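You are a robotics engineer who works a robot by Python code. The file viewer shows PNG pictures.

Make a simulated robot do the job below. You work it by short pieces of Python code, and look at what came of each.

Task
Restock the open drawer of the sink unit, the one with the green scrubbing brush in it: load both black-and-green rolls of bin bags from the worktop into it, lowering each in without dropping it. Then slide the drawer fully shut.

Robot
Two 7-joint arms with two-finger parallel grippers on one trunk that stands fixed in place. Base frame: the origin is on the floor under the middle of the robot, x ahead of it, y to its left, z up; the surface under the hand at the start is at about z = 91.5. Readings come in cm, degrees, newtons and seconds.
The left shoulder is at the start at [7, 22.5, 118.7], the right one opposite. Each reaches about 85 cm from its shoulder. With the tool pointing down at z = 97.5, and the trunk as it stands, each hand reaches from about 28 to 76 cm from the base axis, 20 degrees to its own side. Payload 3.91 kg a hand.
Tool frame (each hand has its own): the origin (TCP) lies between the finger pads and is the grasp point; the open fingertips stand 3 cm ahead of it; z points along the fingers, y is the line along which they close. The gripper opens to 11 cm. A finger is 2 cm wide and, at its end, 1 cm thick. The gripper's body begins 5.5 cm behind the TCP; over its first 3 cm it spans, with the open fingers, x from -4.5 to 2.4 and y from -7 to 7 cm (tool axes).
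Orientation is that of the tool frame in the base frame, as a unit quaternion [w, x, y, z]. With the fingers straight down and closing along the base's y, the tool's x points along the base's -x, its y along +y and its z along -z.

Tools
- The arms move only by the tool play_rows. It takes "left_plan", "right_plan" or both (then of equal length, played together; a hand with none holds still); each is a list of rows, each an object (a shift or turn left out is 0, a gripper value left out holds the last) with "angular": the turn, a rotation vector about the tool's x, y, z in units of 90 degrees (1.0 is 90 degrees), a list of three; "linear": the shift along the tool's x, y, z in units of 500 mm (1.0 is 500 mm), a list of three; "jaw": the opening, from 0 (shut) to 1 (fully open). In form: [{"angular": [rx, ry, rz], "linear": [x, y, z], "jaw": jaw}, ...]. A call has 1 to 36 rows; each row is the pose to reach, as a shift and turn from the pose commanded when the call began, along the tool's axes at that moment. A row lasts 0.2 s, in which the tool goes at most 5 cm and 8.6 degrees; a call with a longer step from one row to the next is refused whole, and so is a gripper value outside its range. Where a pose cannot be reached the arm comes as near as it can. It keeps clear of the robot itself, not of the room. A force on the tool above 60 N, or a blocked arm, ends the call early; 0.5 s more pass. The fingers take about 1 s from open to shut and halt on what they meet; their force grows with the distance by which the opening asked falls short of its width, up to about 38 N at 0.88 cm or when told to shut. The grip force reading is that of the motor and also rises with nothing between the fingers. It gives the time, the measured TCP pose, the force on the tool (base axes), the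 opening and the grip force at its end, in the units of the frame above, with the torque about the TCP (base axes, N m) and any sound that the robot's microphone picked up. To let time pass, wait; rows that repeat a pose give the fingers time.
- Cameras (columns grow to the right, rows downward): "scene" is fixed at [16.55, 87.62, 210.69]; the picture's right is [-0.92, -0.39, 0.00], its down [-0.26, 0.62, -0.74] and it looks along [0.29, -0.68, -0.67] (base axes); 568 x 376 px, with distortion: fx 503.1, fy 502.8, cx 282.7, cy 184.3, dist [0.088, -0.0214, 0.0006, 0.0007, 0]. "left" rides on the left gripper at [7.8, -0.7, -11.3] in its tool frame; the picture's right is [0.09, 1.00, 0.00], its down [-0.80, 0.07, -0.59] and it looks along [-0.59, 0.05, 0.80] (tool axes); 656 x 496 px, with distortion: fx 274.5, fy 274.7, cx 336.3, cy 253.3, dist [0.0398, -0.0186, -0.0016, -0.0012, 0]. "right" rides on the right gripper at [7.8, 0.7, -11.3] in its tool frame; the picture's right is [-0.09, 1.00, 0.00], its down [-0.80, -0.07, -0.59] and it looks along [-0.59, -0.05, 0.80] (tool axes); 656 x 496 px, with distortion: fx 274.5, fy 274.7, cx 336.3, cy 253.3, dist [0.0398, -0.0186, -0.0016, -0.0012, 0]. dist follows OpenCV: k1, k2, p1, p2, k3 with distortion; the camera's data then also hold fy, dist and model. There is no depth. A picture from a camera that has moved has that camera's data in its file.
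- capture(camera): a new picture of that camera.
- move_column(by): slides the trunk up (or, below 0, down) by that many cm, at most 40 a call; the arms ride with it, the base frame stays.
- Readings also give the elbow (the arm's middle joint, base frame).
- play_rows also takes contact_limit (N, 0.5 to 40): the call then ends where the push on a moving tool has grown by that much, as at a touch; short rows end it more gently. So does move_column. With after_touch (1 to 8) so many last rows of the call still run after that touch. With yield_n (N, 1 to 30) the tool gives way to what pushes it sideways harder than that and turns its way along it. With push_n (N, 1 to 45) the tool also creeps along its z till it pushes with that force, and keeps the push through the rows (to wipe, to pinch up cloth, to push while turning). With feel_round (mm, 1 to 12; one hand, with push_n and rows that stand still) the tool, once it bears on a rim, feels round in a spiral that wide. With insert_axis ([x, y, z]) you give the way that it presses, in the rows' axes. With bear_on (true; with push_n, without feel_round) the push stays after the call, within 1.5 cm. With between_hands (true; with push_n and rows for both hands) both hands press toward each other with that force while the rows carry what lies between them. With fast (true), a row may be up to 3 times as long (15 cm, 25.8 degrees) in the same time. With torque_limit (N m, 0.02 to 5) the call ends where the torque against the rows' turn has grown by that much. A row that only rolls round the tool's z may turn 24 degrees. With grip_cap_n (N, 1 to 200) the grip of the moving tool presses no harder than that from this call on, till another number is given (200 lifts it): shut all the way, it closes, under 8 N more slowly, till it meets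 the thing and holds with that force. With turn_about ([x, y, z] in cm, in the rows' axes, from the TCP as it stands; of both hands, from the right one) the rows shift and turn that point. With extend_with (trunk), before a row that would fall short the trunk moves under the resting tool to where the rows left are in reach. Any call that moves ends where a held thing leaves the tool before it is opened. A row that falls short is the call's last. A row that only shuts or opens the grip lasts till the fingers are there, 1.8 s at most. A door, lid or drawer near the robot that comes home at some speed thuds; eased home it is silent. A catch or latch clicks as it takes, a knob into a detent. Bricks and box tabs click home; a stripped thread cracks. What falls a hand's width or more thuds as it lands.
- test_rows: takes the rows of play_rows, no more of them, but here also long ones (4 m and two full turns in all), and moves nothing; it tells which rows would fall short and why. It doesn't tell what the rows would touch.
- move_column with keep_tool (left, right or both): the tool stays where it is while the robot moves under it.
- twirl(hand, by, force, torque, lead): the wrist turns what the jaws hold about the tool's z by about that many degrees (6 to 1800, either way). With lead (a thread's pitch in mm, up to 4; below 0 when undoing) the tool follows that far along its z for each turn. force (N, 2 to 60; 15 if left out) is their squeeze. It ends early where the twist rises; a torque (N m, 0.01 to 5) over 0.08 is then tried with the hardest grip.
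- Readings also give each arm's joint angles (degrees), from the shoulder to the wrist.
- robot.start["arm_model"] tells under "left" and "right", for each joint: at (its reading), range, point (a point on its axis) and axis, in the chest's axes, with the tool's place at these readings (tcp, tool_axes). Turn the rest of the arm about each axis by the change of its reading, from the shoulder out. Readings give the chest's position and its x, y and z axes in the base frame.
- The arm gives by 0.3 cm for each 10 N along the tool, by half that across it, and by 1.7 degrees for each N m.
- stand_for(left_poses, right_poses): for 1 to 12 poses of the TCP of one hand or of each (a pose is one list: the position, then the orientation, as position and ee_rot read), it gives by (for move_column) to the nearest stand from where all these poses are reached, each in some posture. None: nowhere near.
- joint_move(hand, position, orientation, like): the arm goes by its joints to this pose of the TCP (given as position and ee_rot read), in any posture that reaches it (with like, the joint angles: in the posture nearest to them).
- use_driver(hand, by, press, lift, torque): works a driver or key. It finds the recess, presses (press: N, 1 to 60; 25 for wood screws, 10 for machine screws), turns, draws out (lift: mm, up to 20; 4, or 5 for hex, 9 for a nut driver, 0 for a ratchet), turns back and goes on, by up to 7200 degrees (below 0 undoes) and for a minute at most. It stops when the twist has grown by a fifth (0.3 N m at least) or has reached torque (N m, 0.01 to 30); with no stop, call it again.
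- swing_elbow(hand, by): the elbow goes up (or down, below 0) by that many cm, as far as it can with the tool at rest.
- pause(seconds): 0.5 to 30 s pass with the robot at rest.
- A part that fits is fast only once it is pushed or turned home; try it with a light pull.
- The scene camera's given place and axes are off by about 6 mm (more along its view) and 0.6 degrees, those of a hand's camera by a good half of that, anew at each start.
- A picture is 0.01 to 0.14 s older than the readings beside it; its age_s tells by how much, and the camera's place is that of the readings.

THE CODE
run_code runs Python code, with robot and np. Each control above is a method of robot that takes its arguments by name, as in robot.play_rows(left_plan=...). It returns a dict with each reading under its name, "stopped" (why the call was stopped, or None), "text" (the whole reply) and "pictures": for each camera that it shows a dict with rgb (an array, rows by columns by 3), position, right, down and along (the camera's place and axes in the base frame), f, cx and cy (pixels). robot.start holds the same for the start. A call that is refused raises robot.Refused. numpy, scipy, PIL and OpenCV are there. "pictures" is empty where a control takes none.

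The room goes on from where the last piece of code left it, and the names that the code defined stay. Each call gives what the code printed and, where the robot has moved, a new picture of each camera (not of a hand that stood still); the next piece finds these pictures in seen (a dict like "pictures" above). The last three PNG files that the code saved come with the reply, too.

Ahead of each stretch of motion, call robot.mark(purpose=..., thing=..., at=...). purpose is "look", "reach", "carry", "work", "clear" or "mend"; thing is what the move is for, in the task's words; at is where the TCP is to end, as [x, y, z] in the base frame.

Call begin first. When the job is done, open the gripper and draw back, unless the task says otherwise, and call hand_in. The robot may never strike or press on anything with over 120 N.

Request:
begin()

```text
The code runs in /workdir/runs/start0.
time: 0.0
left_position: [48.2, 2.79, 120.07]
left_ee_rot: [0.0, 0.0, 1.0, 0.0]
left_ft_force: [-1.1, 0.1, 0.0]
left_wrist_torque: [0.0, -0.01, -0.05]
left_opening: 10.99
left_finger_force: 0.1
left_joint angles: [144.9, 4.1, -120.6, 77.4, -83.3, 58.0, 151.1]
left_elbow: [25.37, 23.11, 142.69]
right_position: [43.35, -42.08, 119.61]
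right_ee_rot: [0.001, 0.0, 1.0, 0.001]
right_ft_force: [0.0, 0.0, -0.4]
right_wrist_torque: [0.0, 0.02, 0.02]
right_opening: 11.0
right_finger_force: 0.1
right_joint angles: [-9.3, 145.2, 10.8, 90.6, -83.5, 54.0, 104.5]
right_elbow: [13.09, -39.19, 142.95]
trunk travel left (down, up): [-68.2, 25.8]
chest position: [0.53, -0.21, 119.3]
chest axes: [[1.0, 0.0, -0.0037], [0.0, 1.0, 0.0016], [0.0037, -0.0016, 1.0]]
at 0 s; pictures: scene, right, left
```

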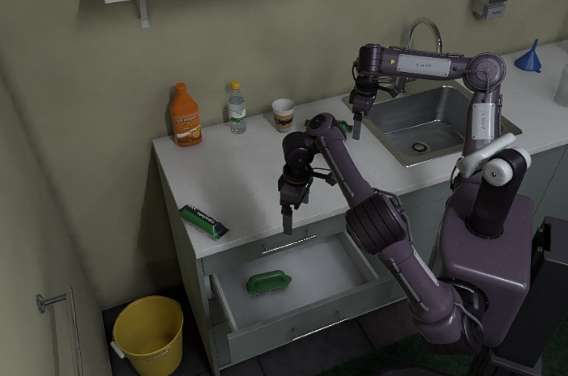

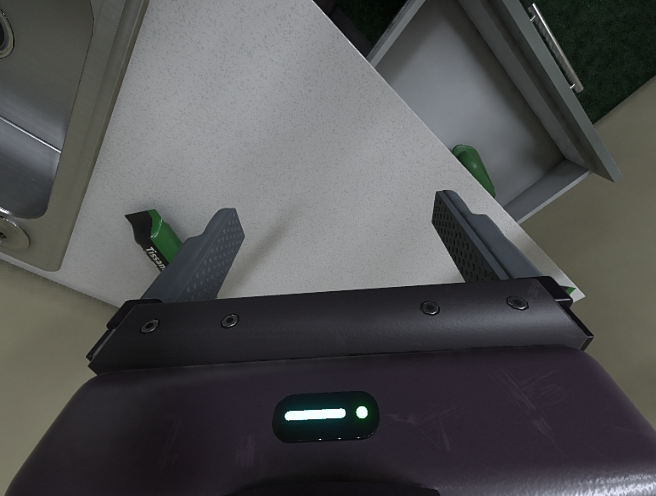

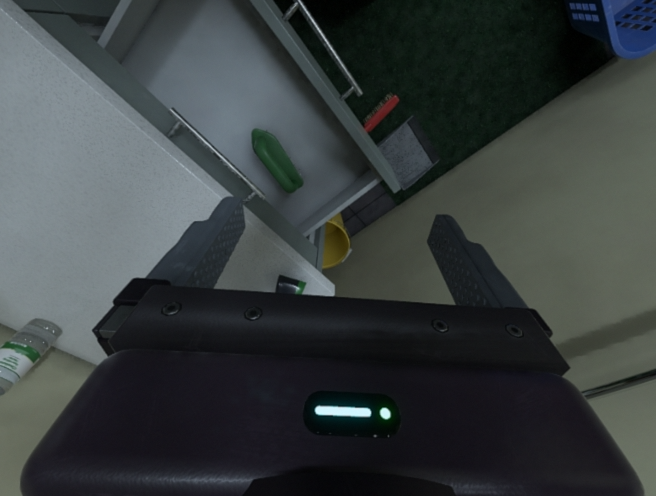

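```python
import numpy as np, cv2
from PIL import Image
from scipy.spatial.transform import Rotation as Rot
S=robot.start
print({k:v for k,v in S.items() if k not in('pictures','text')})
P0=S['pictures']
for k,p in P0.items():
    print(k,{a:b for a,b in p.items() if a!='rgb'})
def up(p,name,box=None,s=3,g=1.0):
    im=p['rgb'] if isinstance(p,dict) else p
    im=np.asarray(im).astype(np.uint8)
    if box: im=im[box[1]:box[3],box[0]:box[2]]
    im=cv2.resize(im,None,fx=s,fy=s,interpolation=cv2.INTER_CUBIC)
    if g!=1: im=(255*(im/255.)**g).astype(np.uint8)
    Image.fromarray(im).save(name)
up(P0['scene'],'a.png',s=3,g=0.7)
up(P0['left'],'b.png',s=2,g=0.7)
up(P0['right'],'c.png',s=2,g=0.7)
```

```text
{'stopped': None, 'time': 0.0, 'left_position': [48.2, 2.79, 120.07], 'left_ee_rot': [0.0, 0.0, 1.0, 0.0], 'left_ft_force': [-1.1, 0.1, 0.0], 'left_wrist_torque': [0.0, -0.01, -0.05], 'left_opening': 10.99, 'left_finger_force': 0.1, 'left_joint angles': [144.9, 4.1, -120.6, 77.4, -83.3, 58.0, 151.1], 'left_elbow': [25.37, 23.11, 142.69], 'right_position': [43.35, -42.08, 119.61], 'right_ee_rot': [0.001, 0.0, 1.0, 0.001], 'right_ft_force': [0.0, 0.0, -0.4], 'right_wrist_torque': [0.0, 0.02, 0.02], 'right_opening': 11.0, 'right_finger_force': 0.1, 'right_joint angles': [-9.3, 145.2, 10.8, 90.6, -83.5, 54.0, 104.5], 'right_elbow': [13.09, -39.19, 142.95], 'trunk travel left (down, up)': [-68.2, 25.8], 'chest position': [0.53, -0.21, 119.3], 'chest axes': [[1.0, 0.0, -0.0037], [0.0, 1.0, 0.0016], [0.0037, -0.0016, 1.0]], 'arm_model': {'left': {'at': [144.89, 4.06, -120.57, 77.38, -83.33, 58.01, 151.14], 'range': [[-66.0, 170.0], [-23.0, 147.0], [-147.0, 147.0], [2.0, 144.0], [-84.0, 84.0], [-115.0, 115.0], [-172.0, 172.0]], 'point': [[6.57, 15.69, -0.48], [6.57, 22.69, -0.49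], [11.7, 23.34, 6.87], [24.59, 23.13, 23.57], [41.63, 0.2, 23.7], [47.23, 3.25, 19.76], [47.27, 3.24, 14.26]], 'axis': [[0.0, -1.0, 0.0016], [-0.8202, 0.0009, 0.5721], [-0.5707, -0.072, -0.818], [0.6856, 0.5065, -0.5229], [-0.4581, -0.2581, -0.8506], [-0.4823, 0.876, -0.006], [-0.007, 0.003, 1.0]], 'slides': [False, False, False, False, False, False, False], 'tcp': [47.37, 3.2, 0.76], 'tool_axes': [[-1.0, 0.0003, -0.007], [0.0003, 1.0, -0.003], [0.007, -0.003, -1.0]]}, 'right': {'at': [-9.35, 145.19, 10.78, 90.6, -83.49, 53.98, 104.48], 'range': [[-66.0, 170.0], [-23.0, 147.0], [-147.0, 147.0], [2.0, 144.0], [-84.0, 84.0], [-115.0, 115.0], [-172.0, 172.0]], 'point': [[6.57, -15.31, -0.43], [6.57, -22.31, -0.42], [7.74, -27.44, 6.88], [12.45, -39.09, 23.82], [40.82, -35.69, 23.75], [42.37, -41.57, 19.36], [42.41, -41.58, 13.86]], 'axis': [[0.0, -1.0, 0.0016], [-0.9873, 0.0003, 0.1588], [0.1304, -0.5696, 0.8115], [-0.0956, 0.8075, 0.5821], [0.1407, -0.568, 0.8109], [0.9682, 0.2499, 0.007], [0.0077, -0.0018, -1.0]], 'slides': [False, False, False, False, False, False, False], 'tcp': [42.52, -41.6, 0.37], 'tool_axes': [[-1.0, 0.0001, -0.0077], [0.0002, 1.0, -0.0018], [0.0077, -0.0018, -1.0]]}}}
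scene {'position': array([ 16.55,  87.62, 210.69]), 'right': array([-0.9228, -0.3854,  0.    ]), 'down': array([-0.2589,  0.62  , -0.7406]), 'along': array([ 0.2854, -0.6834, -0.6719]), 'f': 503.1, 'cx': 282.7, 'cy': 184.3, 'fy': 502.8, 'dist': array([ 0.088 , -0.0214,  0.0006,  0.0007,  0.    ]), 'model': 'radial', 'age_s': 0.052}
right {'position': array([ 35.42, -41.35, 130.94]), 'right': array([0.0878, 0.9961, 0.0022]), 'down': array([ 0.8014, -0.0719,  0.5937]), 'along': array([ 0.5916, -0.0504, -0.8047]), 'f': 274.5, 'cx': 336.3, 'cy': 253.3, 'fy': 274.7, 'dist': array([ 0.0398, -0.0186, -0.0016, -0.0012,  0.    ]), 'model': 'radial', 'age_s': 0.03}
left {'position': array([ 40.39,   2.25, 131.49]), 'right': array([-0.087 ,  0.9962, -0.0018]), 'down': array([0.8013, 0.071 , 0.5941]), 'along': array([ 0.5919,  0.0503, -0.8045]), 'f': 274.5, 'cx': 336.3, 'cy': 253.3, 'fy': 274.7, 'dist': array([ 0.0398, -0.0186, -0.0016, -0.0012,  0.    ]), 'model': 'radial', 'age_s': 0.025}
at 0 s; pictures: a.png, b.png, c.png
```

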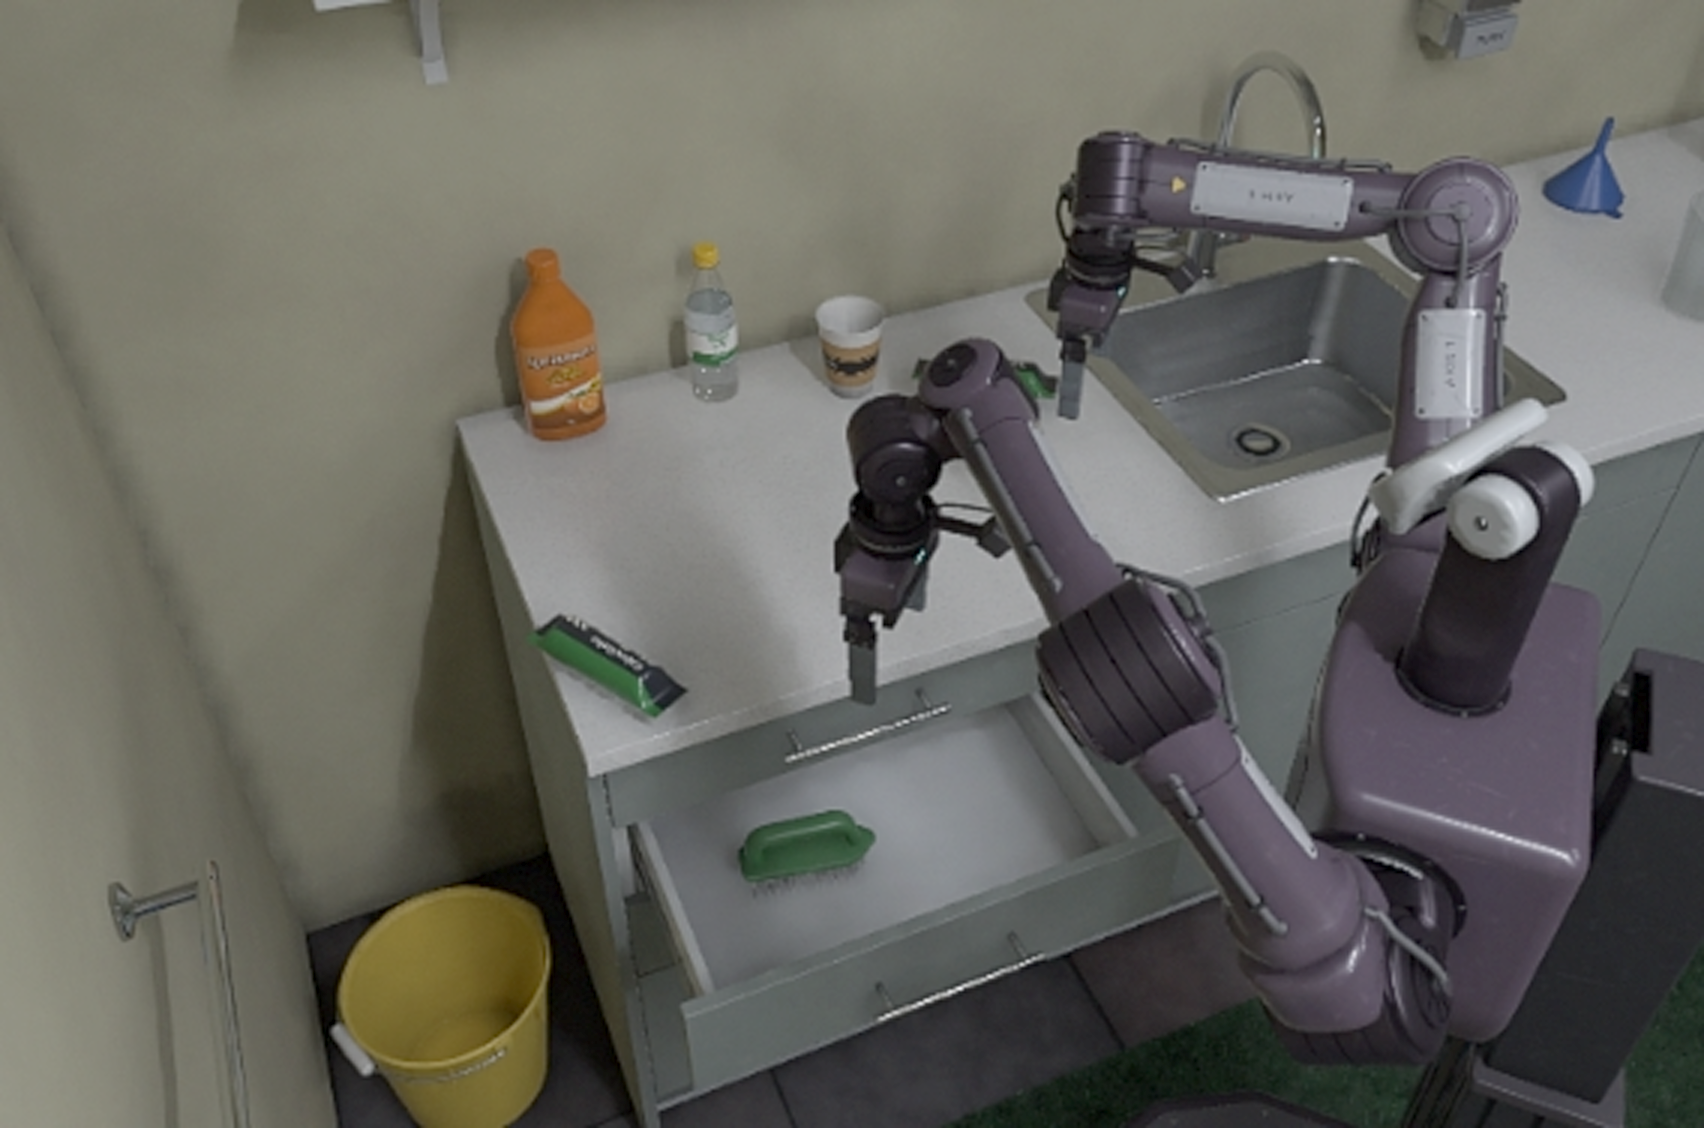

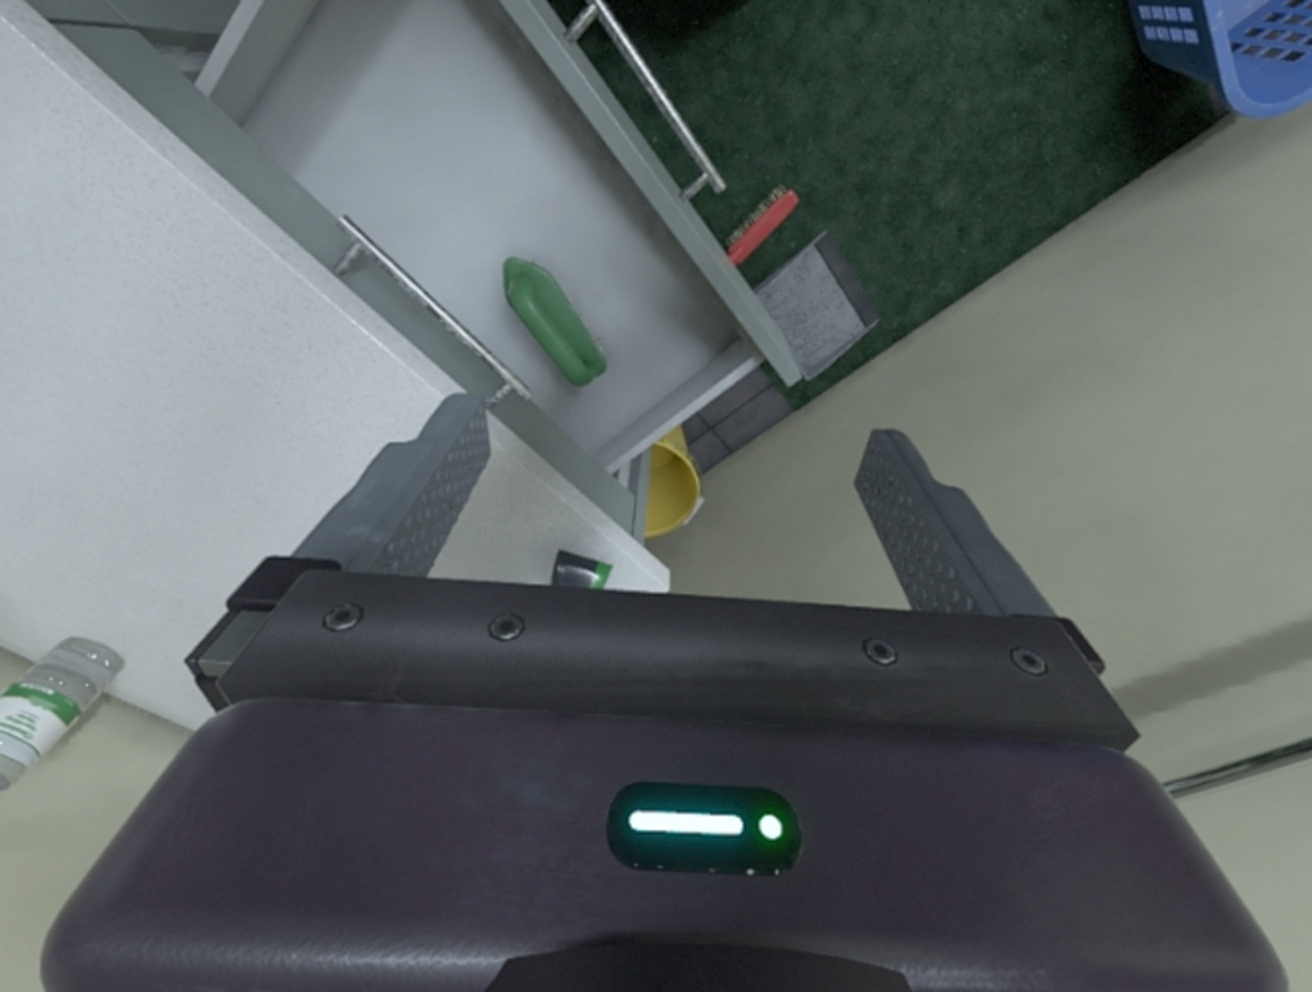

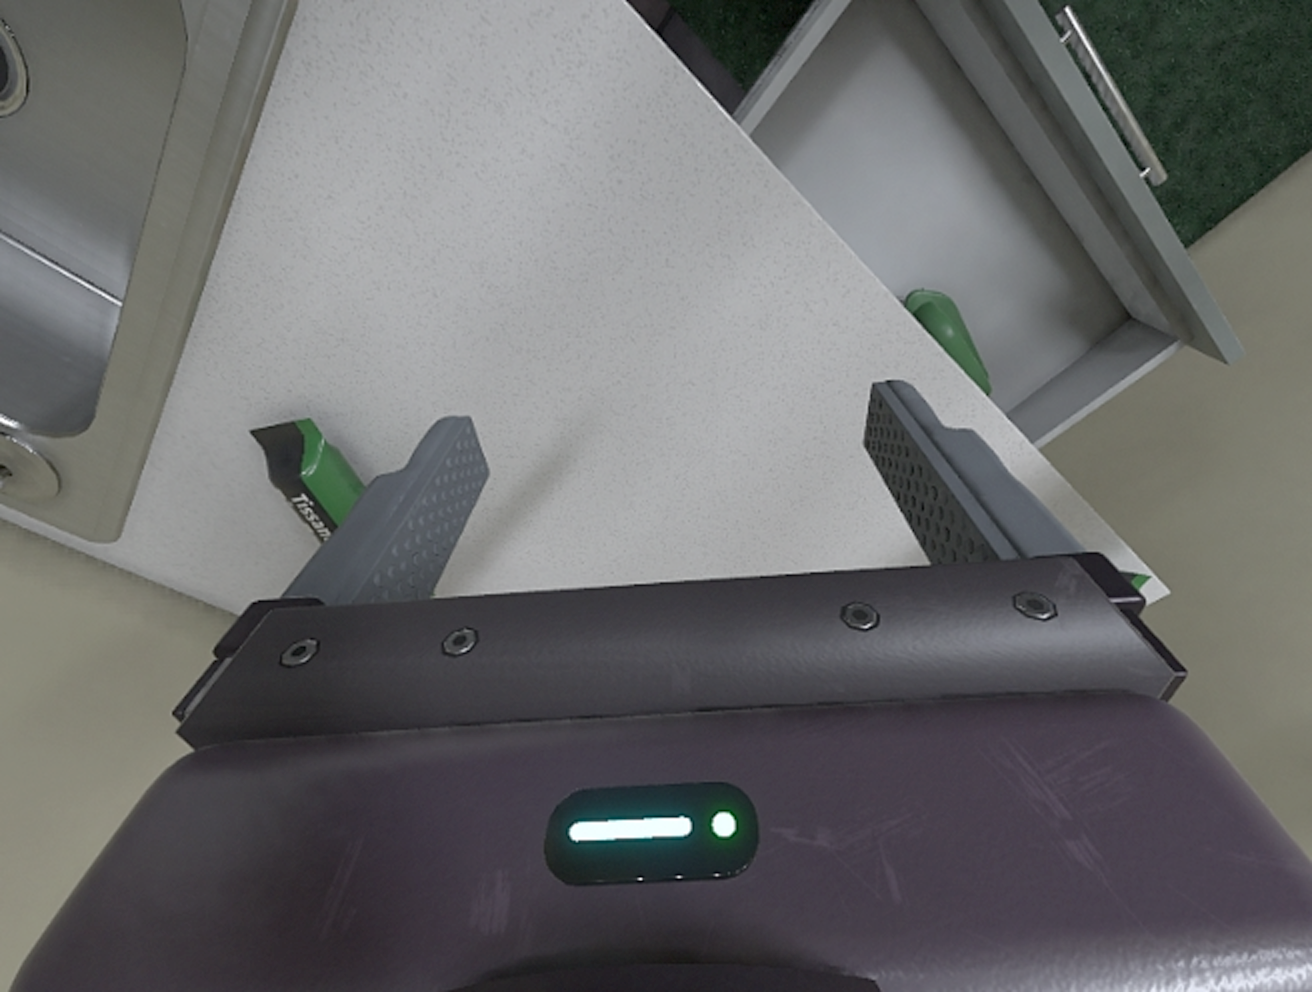

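```python
def K(p): return np.array([[p['f'],0,p['cx']],[0,p.get('fy',p['f']),p['cy']],[0,0,1.]])
def ray(p,u,v):
    x,y=cv2.undistortPoints(np.array([[[u,v]]],float),K(p),np.array(p['dist'],float))[0,0]
    d=x*np.array(p['right'])+y*np.array(p['down'])+np.array(p['along'])
    return np.array(p['position'],float),d/np.linalg.norm(d)
def onz(p,u,v,z):
    o,d=ray(p,u,v); return o+d*(z-o[2])/d[2]
def proj(p,X):
    X=np.atleast_2d(X)-np.array(p['position'])
    C=np.c_[X@p['right'],X@p['down'],X@p['along']]
    return cv2.projectPoints(C.astype(float),np.zeros(3),np.zeros(3),K(p),np.array(p['dist'],float))[0][:,0]
def tri(*obs):
    A=np.zeros((3,3));b=np.zeros(3);rs=[]
    for p,u,v in obs:
        o,d=ray(p,u,v);M=np.eye(3)-np.outer(d,d);A+=M;b+=M@o;rs.append((o,M))
    X=np.linalg.solve(A,b)
    return X,[round(float(np.linalg.norm(M@(X-o))),2) for o,M in rs]
np.set_printoptions(precision=2,suppress=True,linewidth=150)
sc,L,Rr=P0['scene'],P0['left'],P0['right']
def s3(u,v): return (sc,(u+.5)/3-.5,(v+.5)/3-.5)
def l2(u,v): return (L,(u+.5)/2-.5,(v+.5)/2-.5)
def r2(u,v): return (Rr,(u+.5)/2-.5,(v+.5)/2-.5)
print('corner',tri(s3(589,765),l2(669,590),r2(1169,594)))
print('corner',tri(s3(589,765),r2(1169,594)))
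for n,q in dict(corner=(589,765),backl=(457,421),front2=(1040,617),front3=(1350,531),front4=(1700,420),r1a=(533,635),r1b=(558,615),r1c=(688,690),r1d=(655,716),r2a=(1055,378),r2b=(1052,397),r2c=(920,360),cup=(850,390),bot=(715,395)).items():
    print(n,onz(*s3(*q),91.5),onz(*s3(*q),93.5))
print('front panel top left',tri(s3(684,1008),l2(795,383),r2(1236,361)))
print('handle left end',tri(s3(879,1018),l2(720,188),r2(1160,180)))
print('handle right end',tri(s3(1042,957),r2(1065,10)))
print('upper handle left',tri(s3(787,759),l2(527,395)))
print('upper handle right',tri(s3(949,707),l2(343,219)))
print('brush tip',tri(s3(874,835),l2(510,259)))
print('side left front top',tri(s3(706,992),l2(755,350),r2(1180,342)))
print('roll2 corner',tri(s3(1057,378),r2(250,431)),tri(s3(1053,397),r2(311,419)))
up(sc,'a.png',box=(160,180,400,376),s=6,g=0.6)
up(sc,'b.png',box=(260,80,400,160),s=10,g=0.7)
up(sc,'c.png',box=(165,190,245,260),s=14,g=0.7)
```

```text
corner (array([80.18,  5.25, 90.92]), [0.57, 0.49, 0.17])
corner (array([80.04,  5.22, 90.69]), [0.34, 0.34])
corner [79.25  5.99 91.5 ] [78.2   7.36 93.5 ]
backl [123.85 -37.69  91.5 ] [122.05 -35.59  93.5 ]
front2 [ 43.36 -32.14  91.5 ] [ 42.91 -30.13  93.5 ]
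front3 [ 14.04 -60.2   91.5 ] [ 14.08 -57.72  93.5 ]
front4 [-22.5  -98.49  91.5 ] [-21.85 -95.37  93.5 ]
r1a [94.29 -7.82 91.5 ] [92.99 -6.22 93.5 ]
r1b [ 93.38 -11.61  91.5 ] [92.1  -9.95 93.5 ]
r1c [74.71 -7.02 91.5 ] [73.74 -5.43 93.5 ]
r1d [76.21 -2.41 91.5 ] [75.21 -0.9  93.5 ]
r2a [ 55.21 -76.77  91.5 ] [ 54.56 -74.02  93.5 ]
r2b [ 54.32 -72.5   91.5 ] [ 53.68 -69.82  93.5 ]
r2c [ 73.45 -73.77  91.5 ] [ 72.49 -71.06  93.5 ]
cup [ 79.61 -63.7   91.5 ] [ 78.56 -61.16  93.5 ]
bot [ 95.72 -55.74  91.5 ] [ 94.39 -53.33  93.5 ]
front panel top left (array([64.18, 17.58, 73.38]), [0.28, 0.61, 0.39])
handle left end (array([47.05,  7.21, 66.34]), [0.34, 0.61, 0.32])
handle right end (array([32.94, -6.78, 66.4 ]), [0.2, 0.2])
upper handle left (array([ 64.84, -10.07,  81.4 ]), [0.06, 0.06])
upper handle right (array([ 50.48, -22.78,  83.04]), [0.06, 0.06])
brush tip (array([ 55.96, -14.18,  67.29]), [0.05, 0.05])
side left front top (array([63.04, 13.39, 69.96]), [0.8, 0.46, 0.36])
roll2 corner (array([ 54.9 , -77.88,  90.46]), [0.41, 0.41]) (array([ 53.48, -71.07,  92.29]), [0.47, 0.47])
at 0 s; pictures: a.png, b.png, c.png
```

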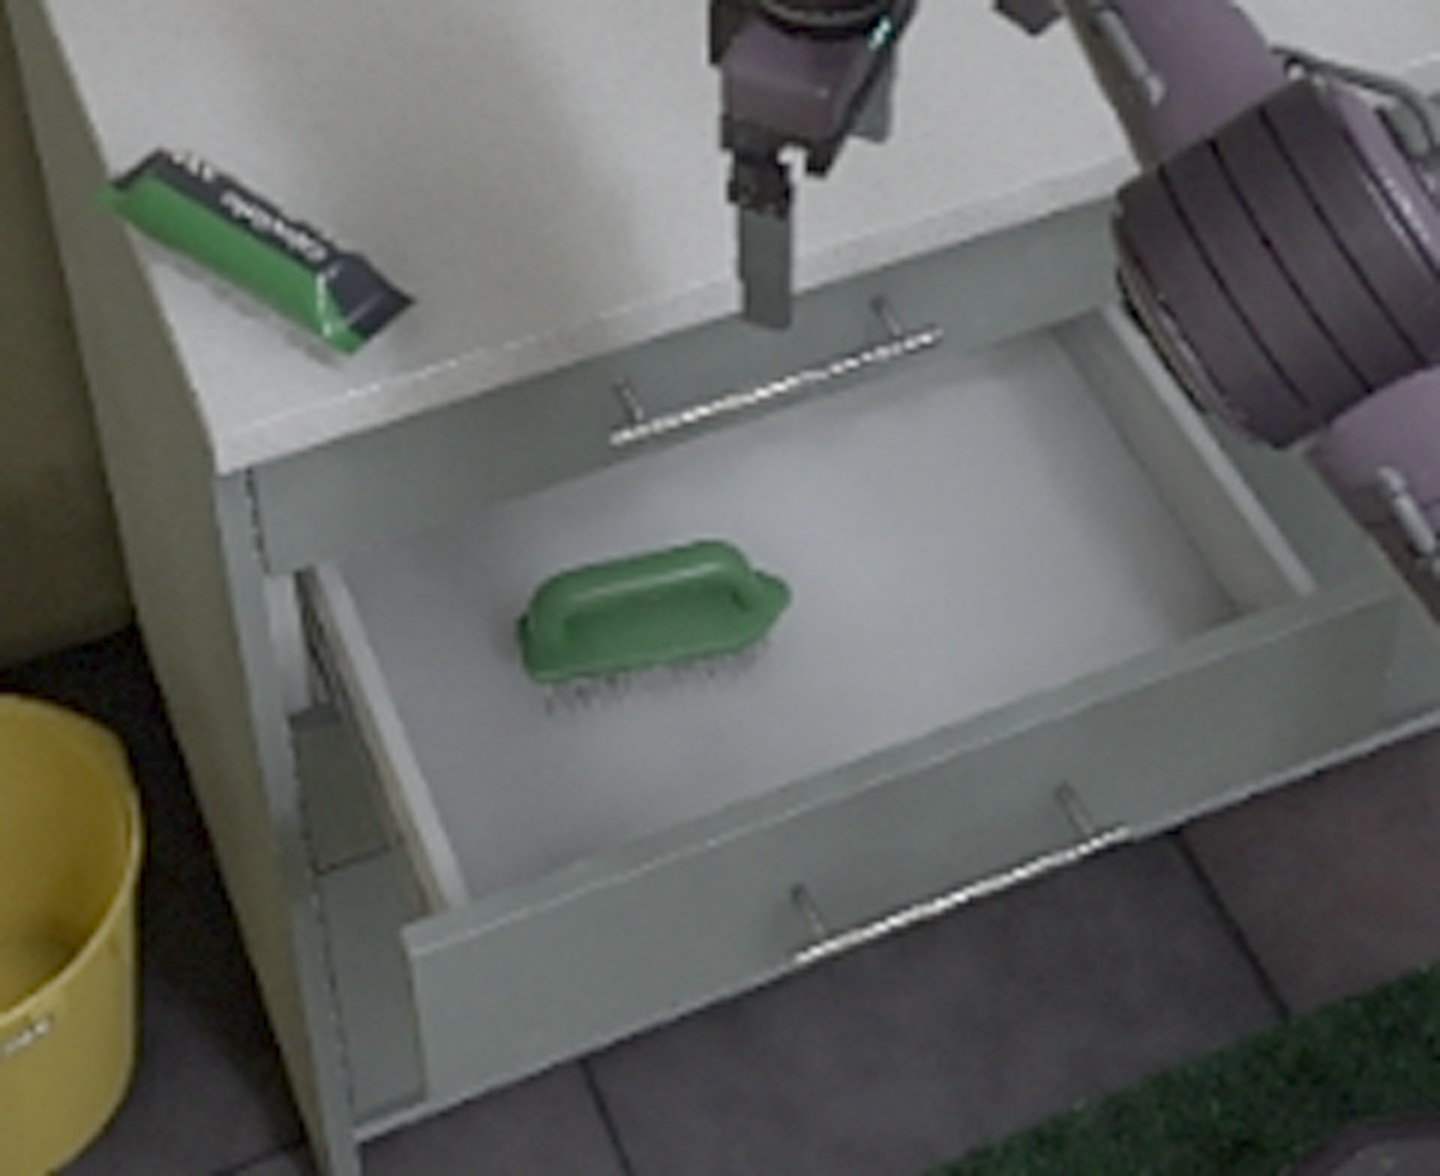

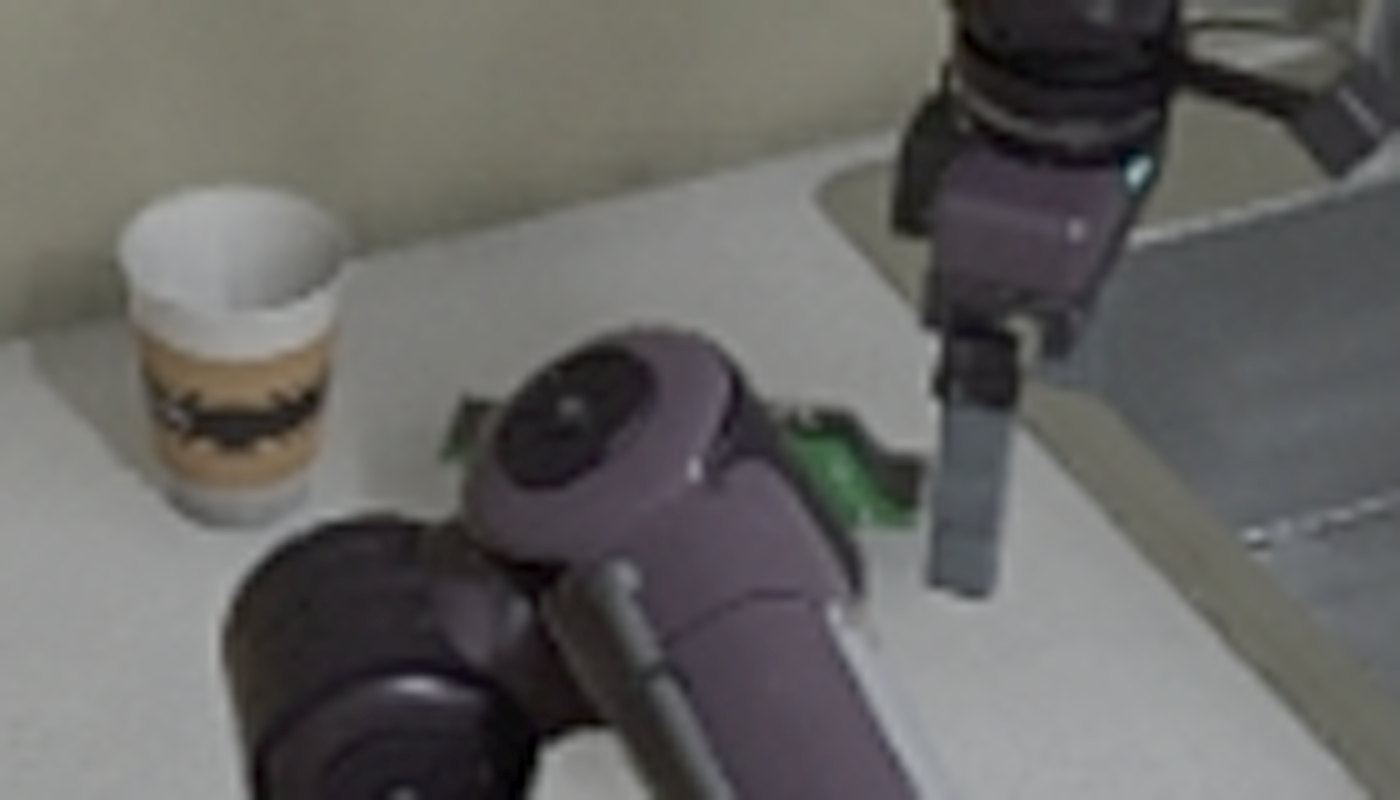

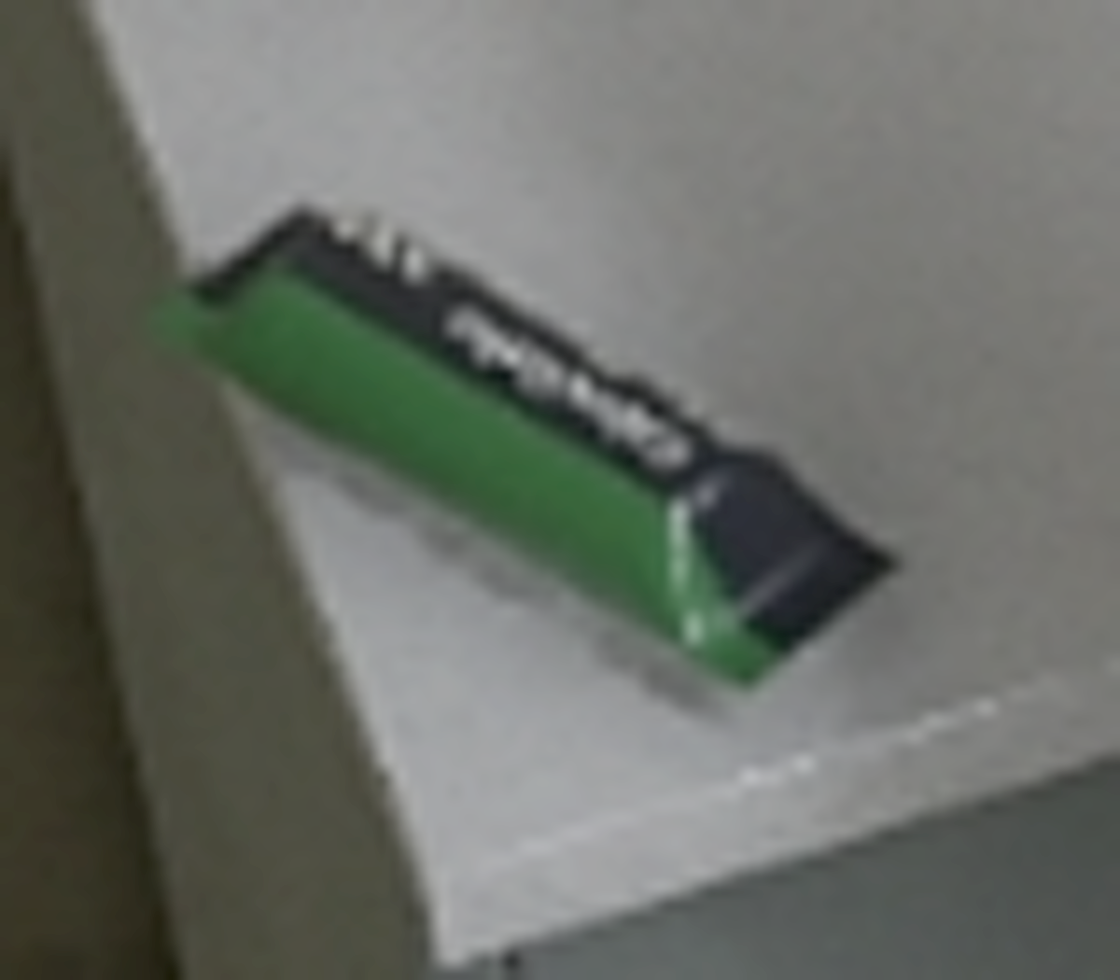

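```python
AM=S['arm_model']
def chest(r): return np.array(r['chest position']),np.array(r['chest axes']).T
def fk(h,q,cp,cR):
    m=AM[h];R=np.eye(3);t=np.zeros(3);pts=[]
    for i in range(7):
        p=np.array(m['point'][i]);a=np.array(m['axis'][i]);a=a/np.linalg.norm(a)
        pts.append(R@p+t)
        Ri=Rot.from_rotvec(a*np.radians(q[i]-m['at'][i])).as_matrix()
        t=R@(p-Ri@p)+t;R=R@Ri
    tcp=R@np.array(m['tcp'])+t;T=R@np.array(m['tool_axes']).T
    return cp+cR@tcp,cR@T,np.array([cp+cR@p for p in pts])
cp0,cR0=chest(S)
for h in('left','right'):
    p,T,pts=fk(h,S[h+'_joint angles'],cp0,cR0);print(p,T,pts,sep='\n')
def q2R(q): return Rot.from_quat([q[1],q[2],q[3],q[0]]).as_matrix()
def R2q(R):
    q=Rot.from_matrix(R).as_quat();return [float(q[3]),float(q[0]),float(q[1]),float(q[2])]
RD=q2R([0,0,1,0])
def ori(yaw,tilt,side=0):
    # yaw: heading of roll axis; tilt: fingers lean forward along heading; side: fingers lean to the left (+)
    return Rot.from_euler('z',yaw,degrees=True).as_matrix()@Rot.from_euler('x',side,degrees=True).as_matrix()@Rot.from_euler('y',-tilt,degrees=True).as_matrix()@RD
print(ori(0,30,10))
for h,c,yaw in(('left',(83.7,-5.6),-15),('right',(83.7,-5.6),-15),('right',(63.5,-70.7),9)):
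  for off in(0,3):
    for tilt in(20,30,40,50,60):
        p=[c[0]-off*np.cos(np.radians(yaw)),c[1]-off*np.sin(np.radians(yaw)),94.5]
        r=robot.stand_for(**{h+'_poses':[[*map(float,p),*R2q(ori(yaw,tilt))]]})
        print(h,c,off,tilt,r['text'][:150].replace('\n',' | '))
```

```text
[ 47.92   3.02 119.89]
[[-1.  0.  0.]
 [ 0.  1. -0.]
 [-0. -0. -1.]]
[[  7.1   15.48 118.82]
 [  7.1   22.48 118.82]
 [ 12.25  23.13 126.16]
 [ 25.2   22.9  142.82]
 [ 42.26  -0.02 142.85]
 [ 47.84   3.04 138.89]
 [ 47.87   3.04 133.39]]
[ 43.05 -41.79 119.49]
[[-1.  0.  0.]
 [ 0.  1. -0.]
 [-0. -0. -1.]]
[[  7.1  -15.52 118.82]
 [  7.1  -22.52 118.82]
 [  8.29 -27.66 126.11]
 [ 13.05 -39.33 143.02]
 [ 41.42 -35.92 142.88]
 [ 42.96 -41.8  138.48]
 [ 42.98 -41.8  132.98]]
[[-0.87  0.    0.5 ]
 [ 0.09  0.98  0.15]
 [-0.49  0.17 -0.85]]
left (83.7, -5.6) 0 20 by: None
left (83.7, -5.6) 0 30 by: None
left (83.7, -5.6) 0 40 by: None
left (83.7, -5.6) 0 50 by: None
left (83.7, -5.6) 0 60 by: None
left (83.7, -5.6) 3 20 by: None
left (83.7, -5.6) 3 30 by: None
left (83.7, -5.6) 3 40 by: None
left (83.7, -5.6) 3 50 by: None
left (83.7, -5.6) 3 60 by: -10.0
right (83.7, -5.6) 0 20 by: None
right (83.7, -5.6) 0 30 by: None
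right (83.7, -5.6) 0 40 by: None
right (83.7, -5.6) 0 50 by: None
right (83.7, -5.6) 0 60 by: None
right (83.7, -5.6) 3 20 by: None
right (83.7, -5.6) 3 30 by: None
right (83.7, -5.6) 3 40 by: None
right (83.7, -5.6) 3 50 by: None
right (83.7, -5.6) 3 60 by: -10.0
right (63.5, -70.7) 0 20 by: None
right (63.5, -70.7) 0 30 by: None
right (63.5, -70.7) 0 40 by: None
right (63.5, -70.7) 0 50 by: None
right (63.5, -70.7) 0 60 by: None
right (63.5, -70.7) 3 20 by: None
right (63.5, -70.7) 3 30 by: None
right (63.5, -70.7) 3 40 by: None
right (63.5, -70.7) 3 50 by: None
right (63.5, -70.7) 3 60 by: None
at 0 s; pictures: scene
```

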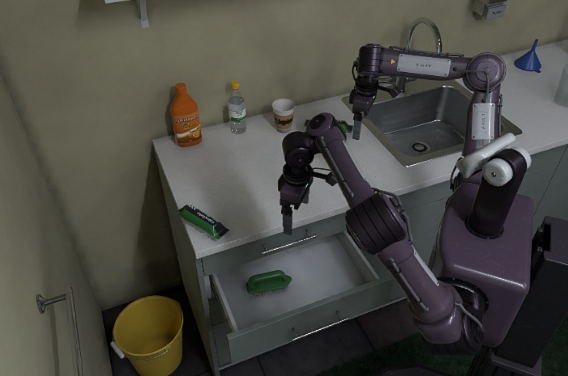

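```python
from scipy.optimize import least_squares
_M={}
for h in('left','right'):
    m=AM[h];A=np.array(m['axis'],float);A/=np.linalg.norm(A,axis=1)[:,None]
    Ks=[np.array([[0,-a[2],a[1]],[a[2],0,-a[0]],[-a[1],a[0],0]]) for a in A]
    _M[h]=(np.array(m['point'],float),Ks,[k@k for k in Ks],np.array(m['at']),np.array(m['tcp']),np.array(m['tool_axes']).T)
I3=np.eye(3)
def fk(h,q,cp,cR):
    P,Ks,K2,at,tcp,T=_M[h];R=I3;t=np.zeros(3);pts=np.zeros((7,3));d=np.radians(np.asarray(q)-at)
    for i in range(7):
        pts[i]=R@P[i]+t
        Ri=I3+np.sin(d[i])*Ks[i]+(1-np.cos(d[i]))*K2[i]
        t=R@(P[i]-Ri@P[i])+t;R=R@Ri
    return cp+cR@(R@tcp+t),cR@R@T,cp+pts@cR.T
RNG=np.array(AM['left']['range'])
def ik(h,p,R,q0,dz=0,w=0.002,mar=1):
    cp=cp0+[0,0,dz];q0=np.clip(np.array(q0,float),RNG[:,0]+mar+.01,RNG[:,1]-mar-.01)
    def f(q):
        a,T,_=fk(h,q,cp,cR0)
        return np.r_[a-p,30*Rot.from_matrix(T@R.T).as_rotvec(),w*(q-q0)]
    s=least_squares(f,q0,bounds=(RNG[:,0]+mar,RNG[:,1]-mar),max_nfev=60)
    return s.x,np.linalg.norm(s.fun[:6])
SH={'left':np.array([7.1,22.5,118.8]),'right':np.array([7.1,-22.5,118.8])}
for h,c,yaw in(('left',(83.7,-5.6),-15),('right',(83.7,-5.6),-15),('right',(63.5,-70.7),9)):
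  print(h,c)
  for off in(0,2,4):
   for dy,side in((0,0),(-15,0),(0,-15),(-15,-15),(-30,0),(0,-30)) if yaw>0 else ((0,0),(15,0)):
    out=[]
    for tilt in(20,30,40,50,60,70):
        p=np.array([c[0]-off*np.cos(np.radians(yaw)),c[1]-off*np.sin(np.radians(yaw)),94.5])
        R=ori(yaw+dy,tilt,side);w=p-19*R[:,2]
        out.append(np.linalg.norm((w-SH[h])[:2]))
    print(off,dy,side,np.array(out))
for h in('left','right'):
    best=0
    for q4 in range(2,30):
        q=np.array(S[h+'_joint angles']);q[3]=q4;q[4]=0
        pts=fk(h,q,cp0,cR0)[2];print(q4,round(np.linalg.norm(pts[5]-pts[1]),2),end='; ')
    print()
```

```text
left (83.7, -5.6)
0 0 0 [75.12 72.13 69.44 67.11 65.22 63.83]
0 15 0 [75.52 72.75 70.25 68.11 66.39 65.12]
2 0 0 [73.13 70.15 67.45 65.12 63.23 61.84]
2 15 0 [73.54 70.76 68.27 66.14 64.42 63.16]
4 0 0 [71.14 68.16 65.46 63.13 61.25 59.86]
4 15 0 [71.55 68.78 66.3  64.17 62.45 61.19]
right (83.7, -5.6)
0 0 0 [72.74 70.15 67.84 65.87 64.29 63.14]
0 15 0 [72.11 69.2  66.57 64.31 62.47 61.13]
2 0 0 [71.01 68.44 66.15 64.2  62.64 61.51]
2 15 0 [70.36 67.46 64.84 62.59 60.76 59.42]
4 0 0 [69.29 66.75 64.49 62.56 61.02 59.9 ]
4 15 0 [68.62 65.73 63.12 60.88 59.07 57.74]
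right (63.5, -70.7)
0 0 0 [70.15 68.41 66.91 65.68 64.73 64.06]
0 -15 0 [68.93 66.58 64.5  62.74 61.35 60.33]
0 0 -15 [66.49 64.94 63.76 62.99 62.6  62.58]
0 -15 -15 [66.22 63.98 62.11 60.67 59.69 59.17]
0 -30 0 [68.1  65.31 62.81 60.67 58.94 57.67]
0 0 -30 [63.19 61.79 60.9  60.52 60.63 61.21]
2 0 0 [68.98 67.3  65.86 64.68 63.77 63.13]
2 -15 0 [67.74 65.43 63.39 61.68 60.32 59.33]
2 0 -15 [65.25 63.77 62.66 61.94 61.61 61.63]
2 -15 -15 [64.93 62.74 60.93 59.54 58.61 58.14]
2 -30 0 [66.87 64.11 61.64 59.52 57.81 56.56]
2 0 -30 [61.89 60.56 59.74 59.43 59.61 60.25]
4 0 0 [67.85 66.23 64.85 63.73 62.87 62.26]
4 -15 0 [66.58 64.32 62.33 60.66 59.34 58.38]
4 0 -15 [64.05 62.64 61.6  60.95 60.67 60.74]
4 -15 -15 [63.69 61.55 59.79 58.46 57.58 57.16]
4 -30 0 [65.68 62.95 60.5  58.41 56.73 55.5 ]
4 0 -30 [60.62 59.37 58.62 58.39 58.64 59.33]
2 66.05; 3 66.07; 4 66.09; 5 66.1; 6 66.11; 7 66.11; 8 66.11; 9 66.1; 10 66.09; 11 66.07; 12 66.05; 13 66.02; 14 65.99; 15 65.95; 16 65.91; 17 65.86; 18 65.81; 19 65.75; 20 65.69; 21 65.62; 22 65.55; 23 65.48; 24 65.39; 25 65.31; 26 65.21; 27 65.12; 28 65.02; 29 64.91; 
2 66.06; 3 66.08; 4 66.1; 5 66.11; 6 66.12; 7 66.12; 8 66.12; 9 66.11; 10 66.1; 11 66.08; 12 66.06; 13 66.03; 14 66.0; 15 65.96; 16 65.92; 17 65.87; 18 65.82; 19 65.76; 20 65.7; 21 65.63; 22 65.56; 23 65.48; 24 65.4; 25 65.31; 26 65.22; 27 65.12; 28 65.02; 29 64.91;
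at 0 s; pictures: none, as the robot has not moved
```

```python
def avg(cam,n=8):
    ps=[robot.capture(camera=cam)['pictures'][cam] for _ in range(n)]
    p=dict(ps[-1]);p['rgb']=np.mean([q['rgb'].astype(float) for q in ps],0);return p
def upg(p,name,box,s,g=0.7,step=10,lines=(),pts=()):
    im=np.asarray(p['rgb']).astype(np.float32)[box[1]:box[3],box[0]:box[2]]
    im=np.clip(cv2.resize(im,None,fx=s,fy=s,interpolation=cv2.INTER_CUBIC),0,255)
    im=np.ascontiguousarray((255*np.clip(im/np.percentile(im,99.7),0,1)**g).astype(np.uint8))
    T=lambda u,v:(int(round((u-box[0]+.5)*s)),int(round((v-box[1]+.5)*s)))
    for a,b in lines:
        X=np.linspace(a,b,30);X=X[(X-p['position'])@p['along']>0.45*np.linalg.norm(X-p['position'],axis=1)]
        if len(X)<2: continue
        uv=proj(p,X)
        for i in range(len(uv)-1): cv2.line(im,T(*uv[i]),T(*uv[i+1]),(255,0,0),1,cv2.LINE_AA)
    for X in pts: cv2.circle(im,T(*proj(p,np.array(X,float))[0]),4,(255,255,0),1,cv2.LINE_AA)
    Image.fromarray(im).save(name)
sc=avg('scene');L=avg('left');Rr=avg('right')
upg(L,'a.png',(60,0,420,300),4)
upg(Rr,'b.png',(330,0,656,320),4)
upg(sc,'c.png',(260,40,420,250),6)
```

```text
at 0 s; pictures: a.png, b.png, c.png
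```

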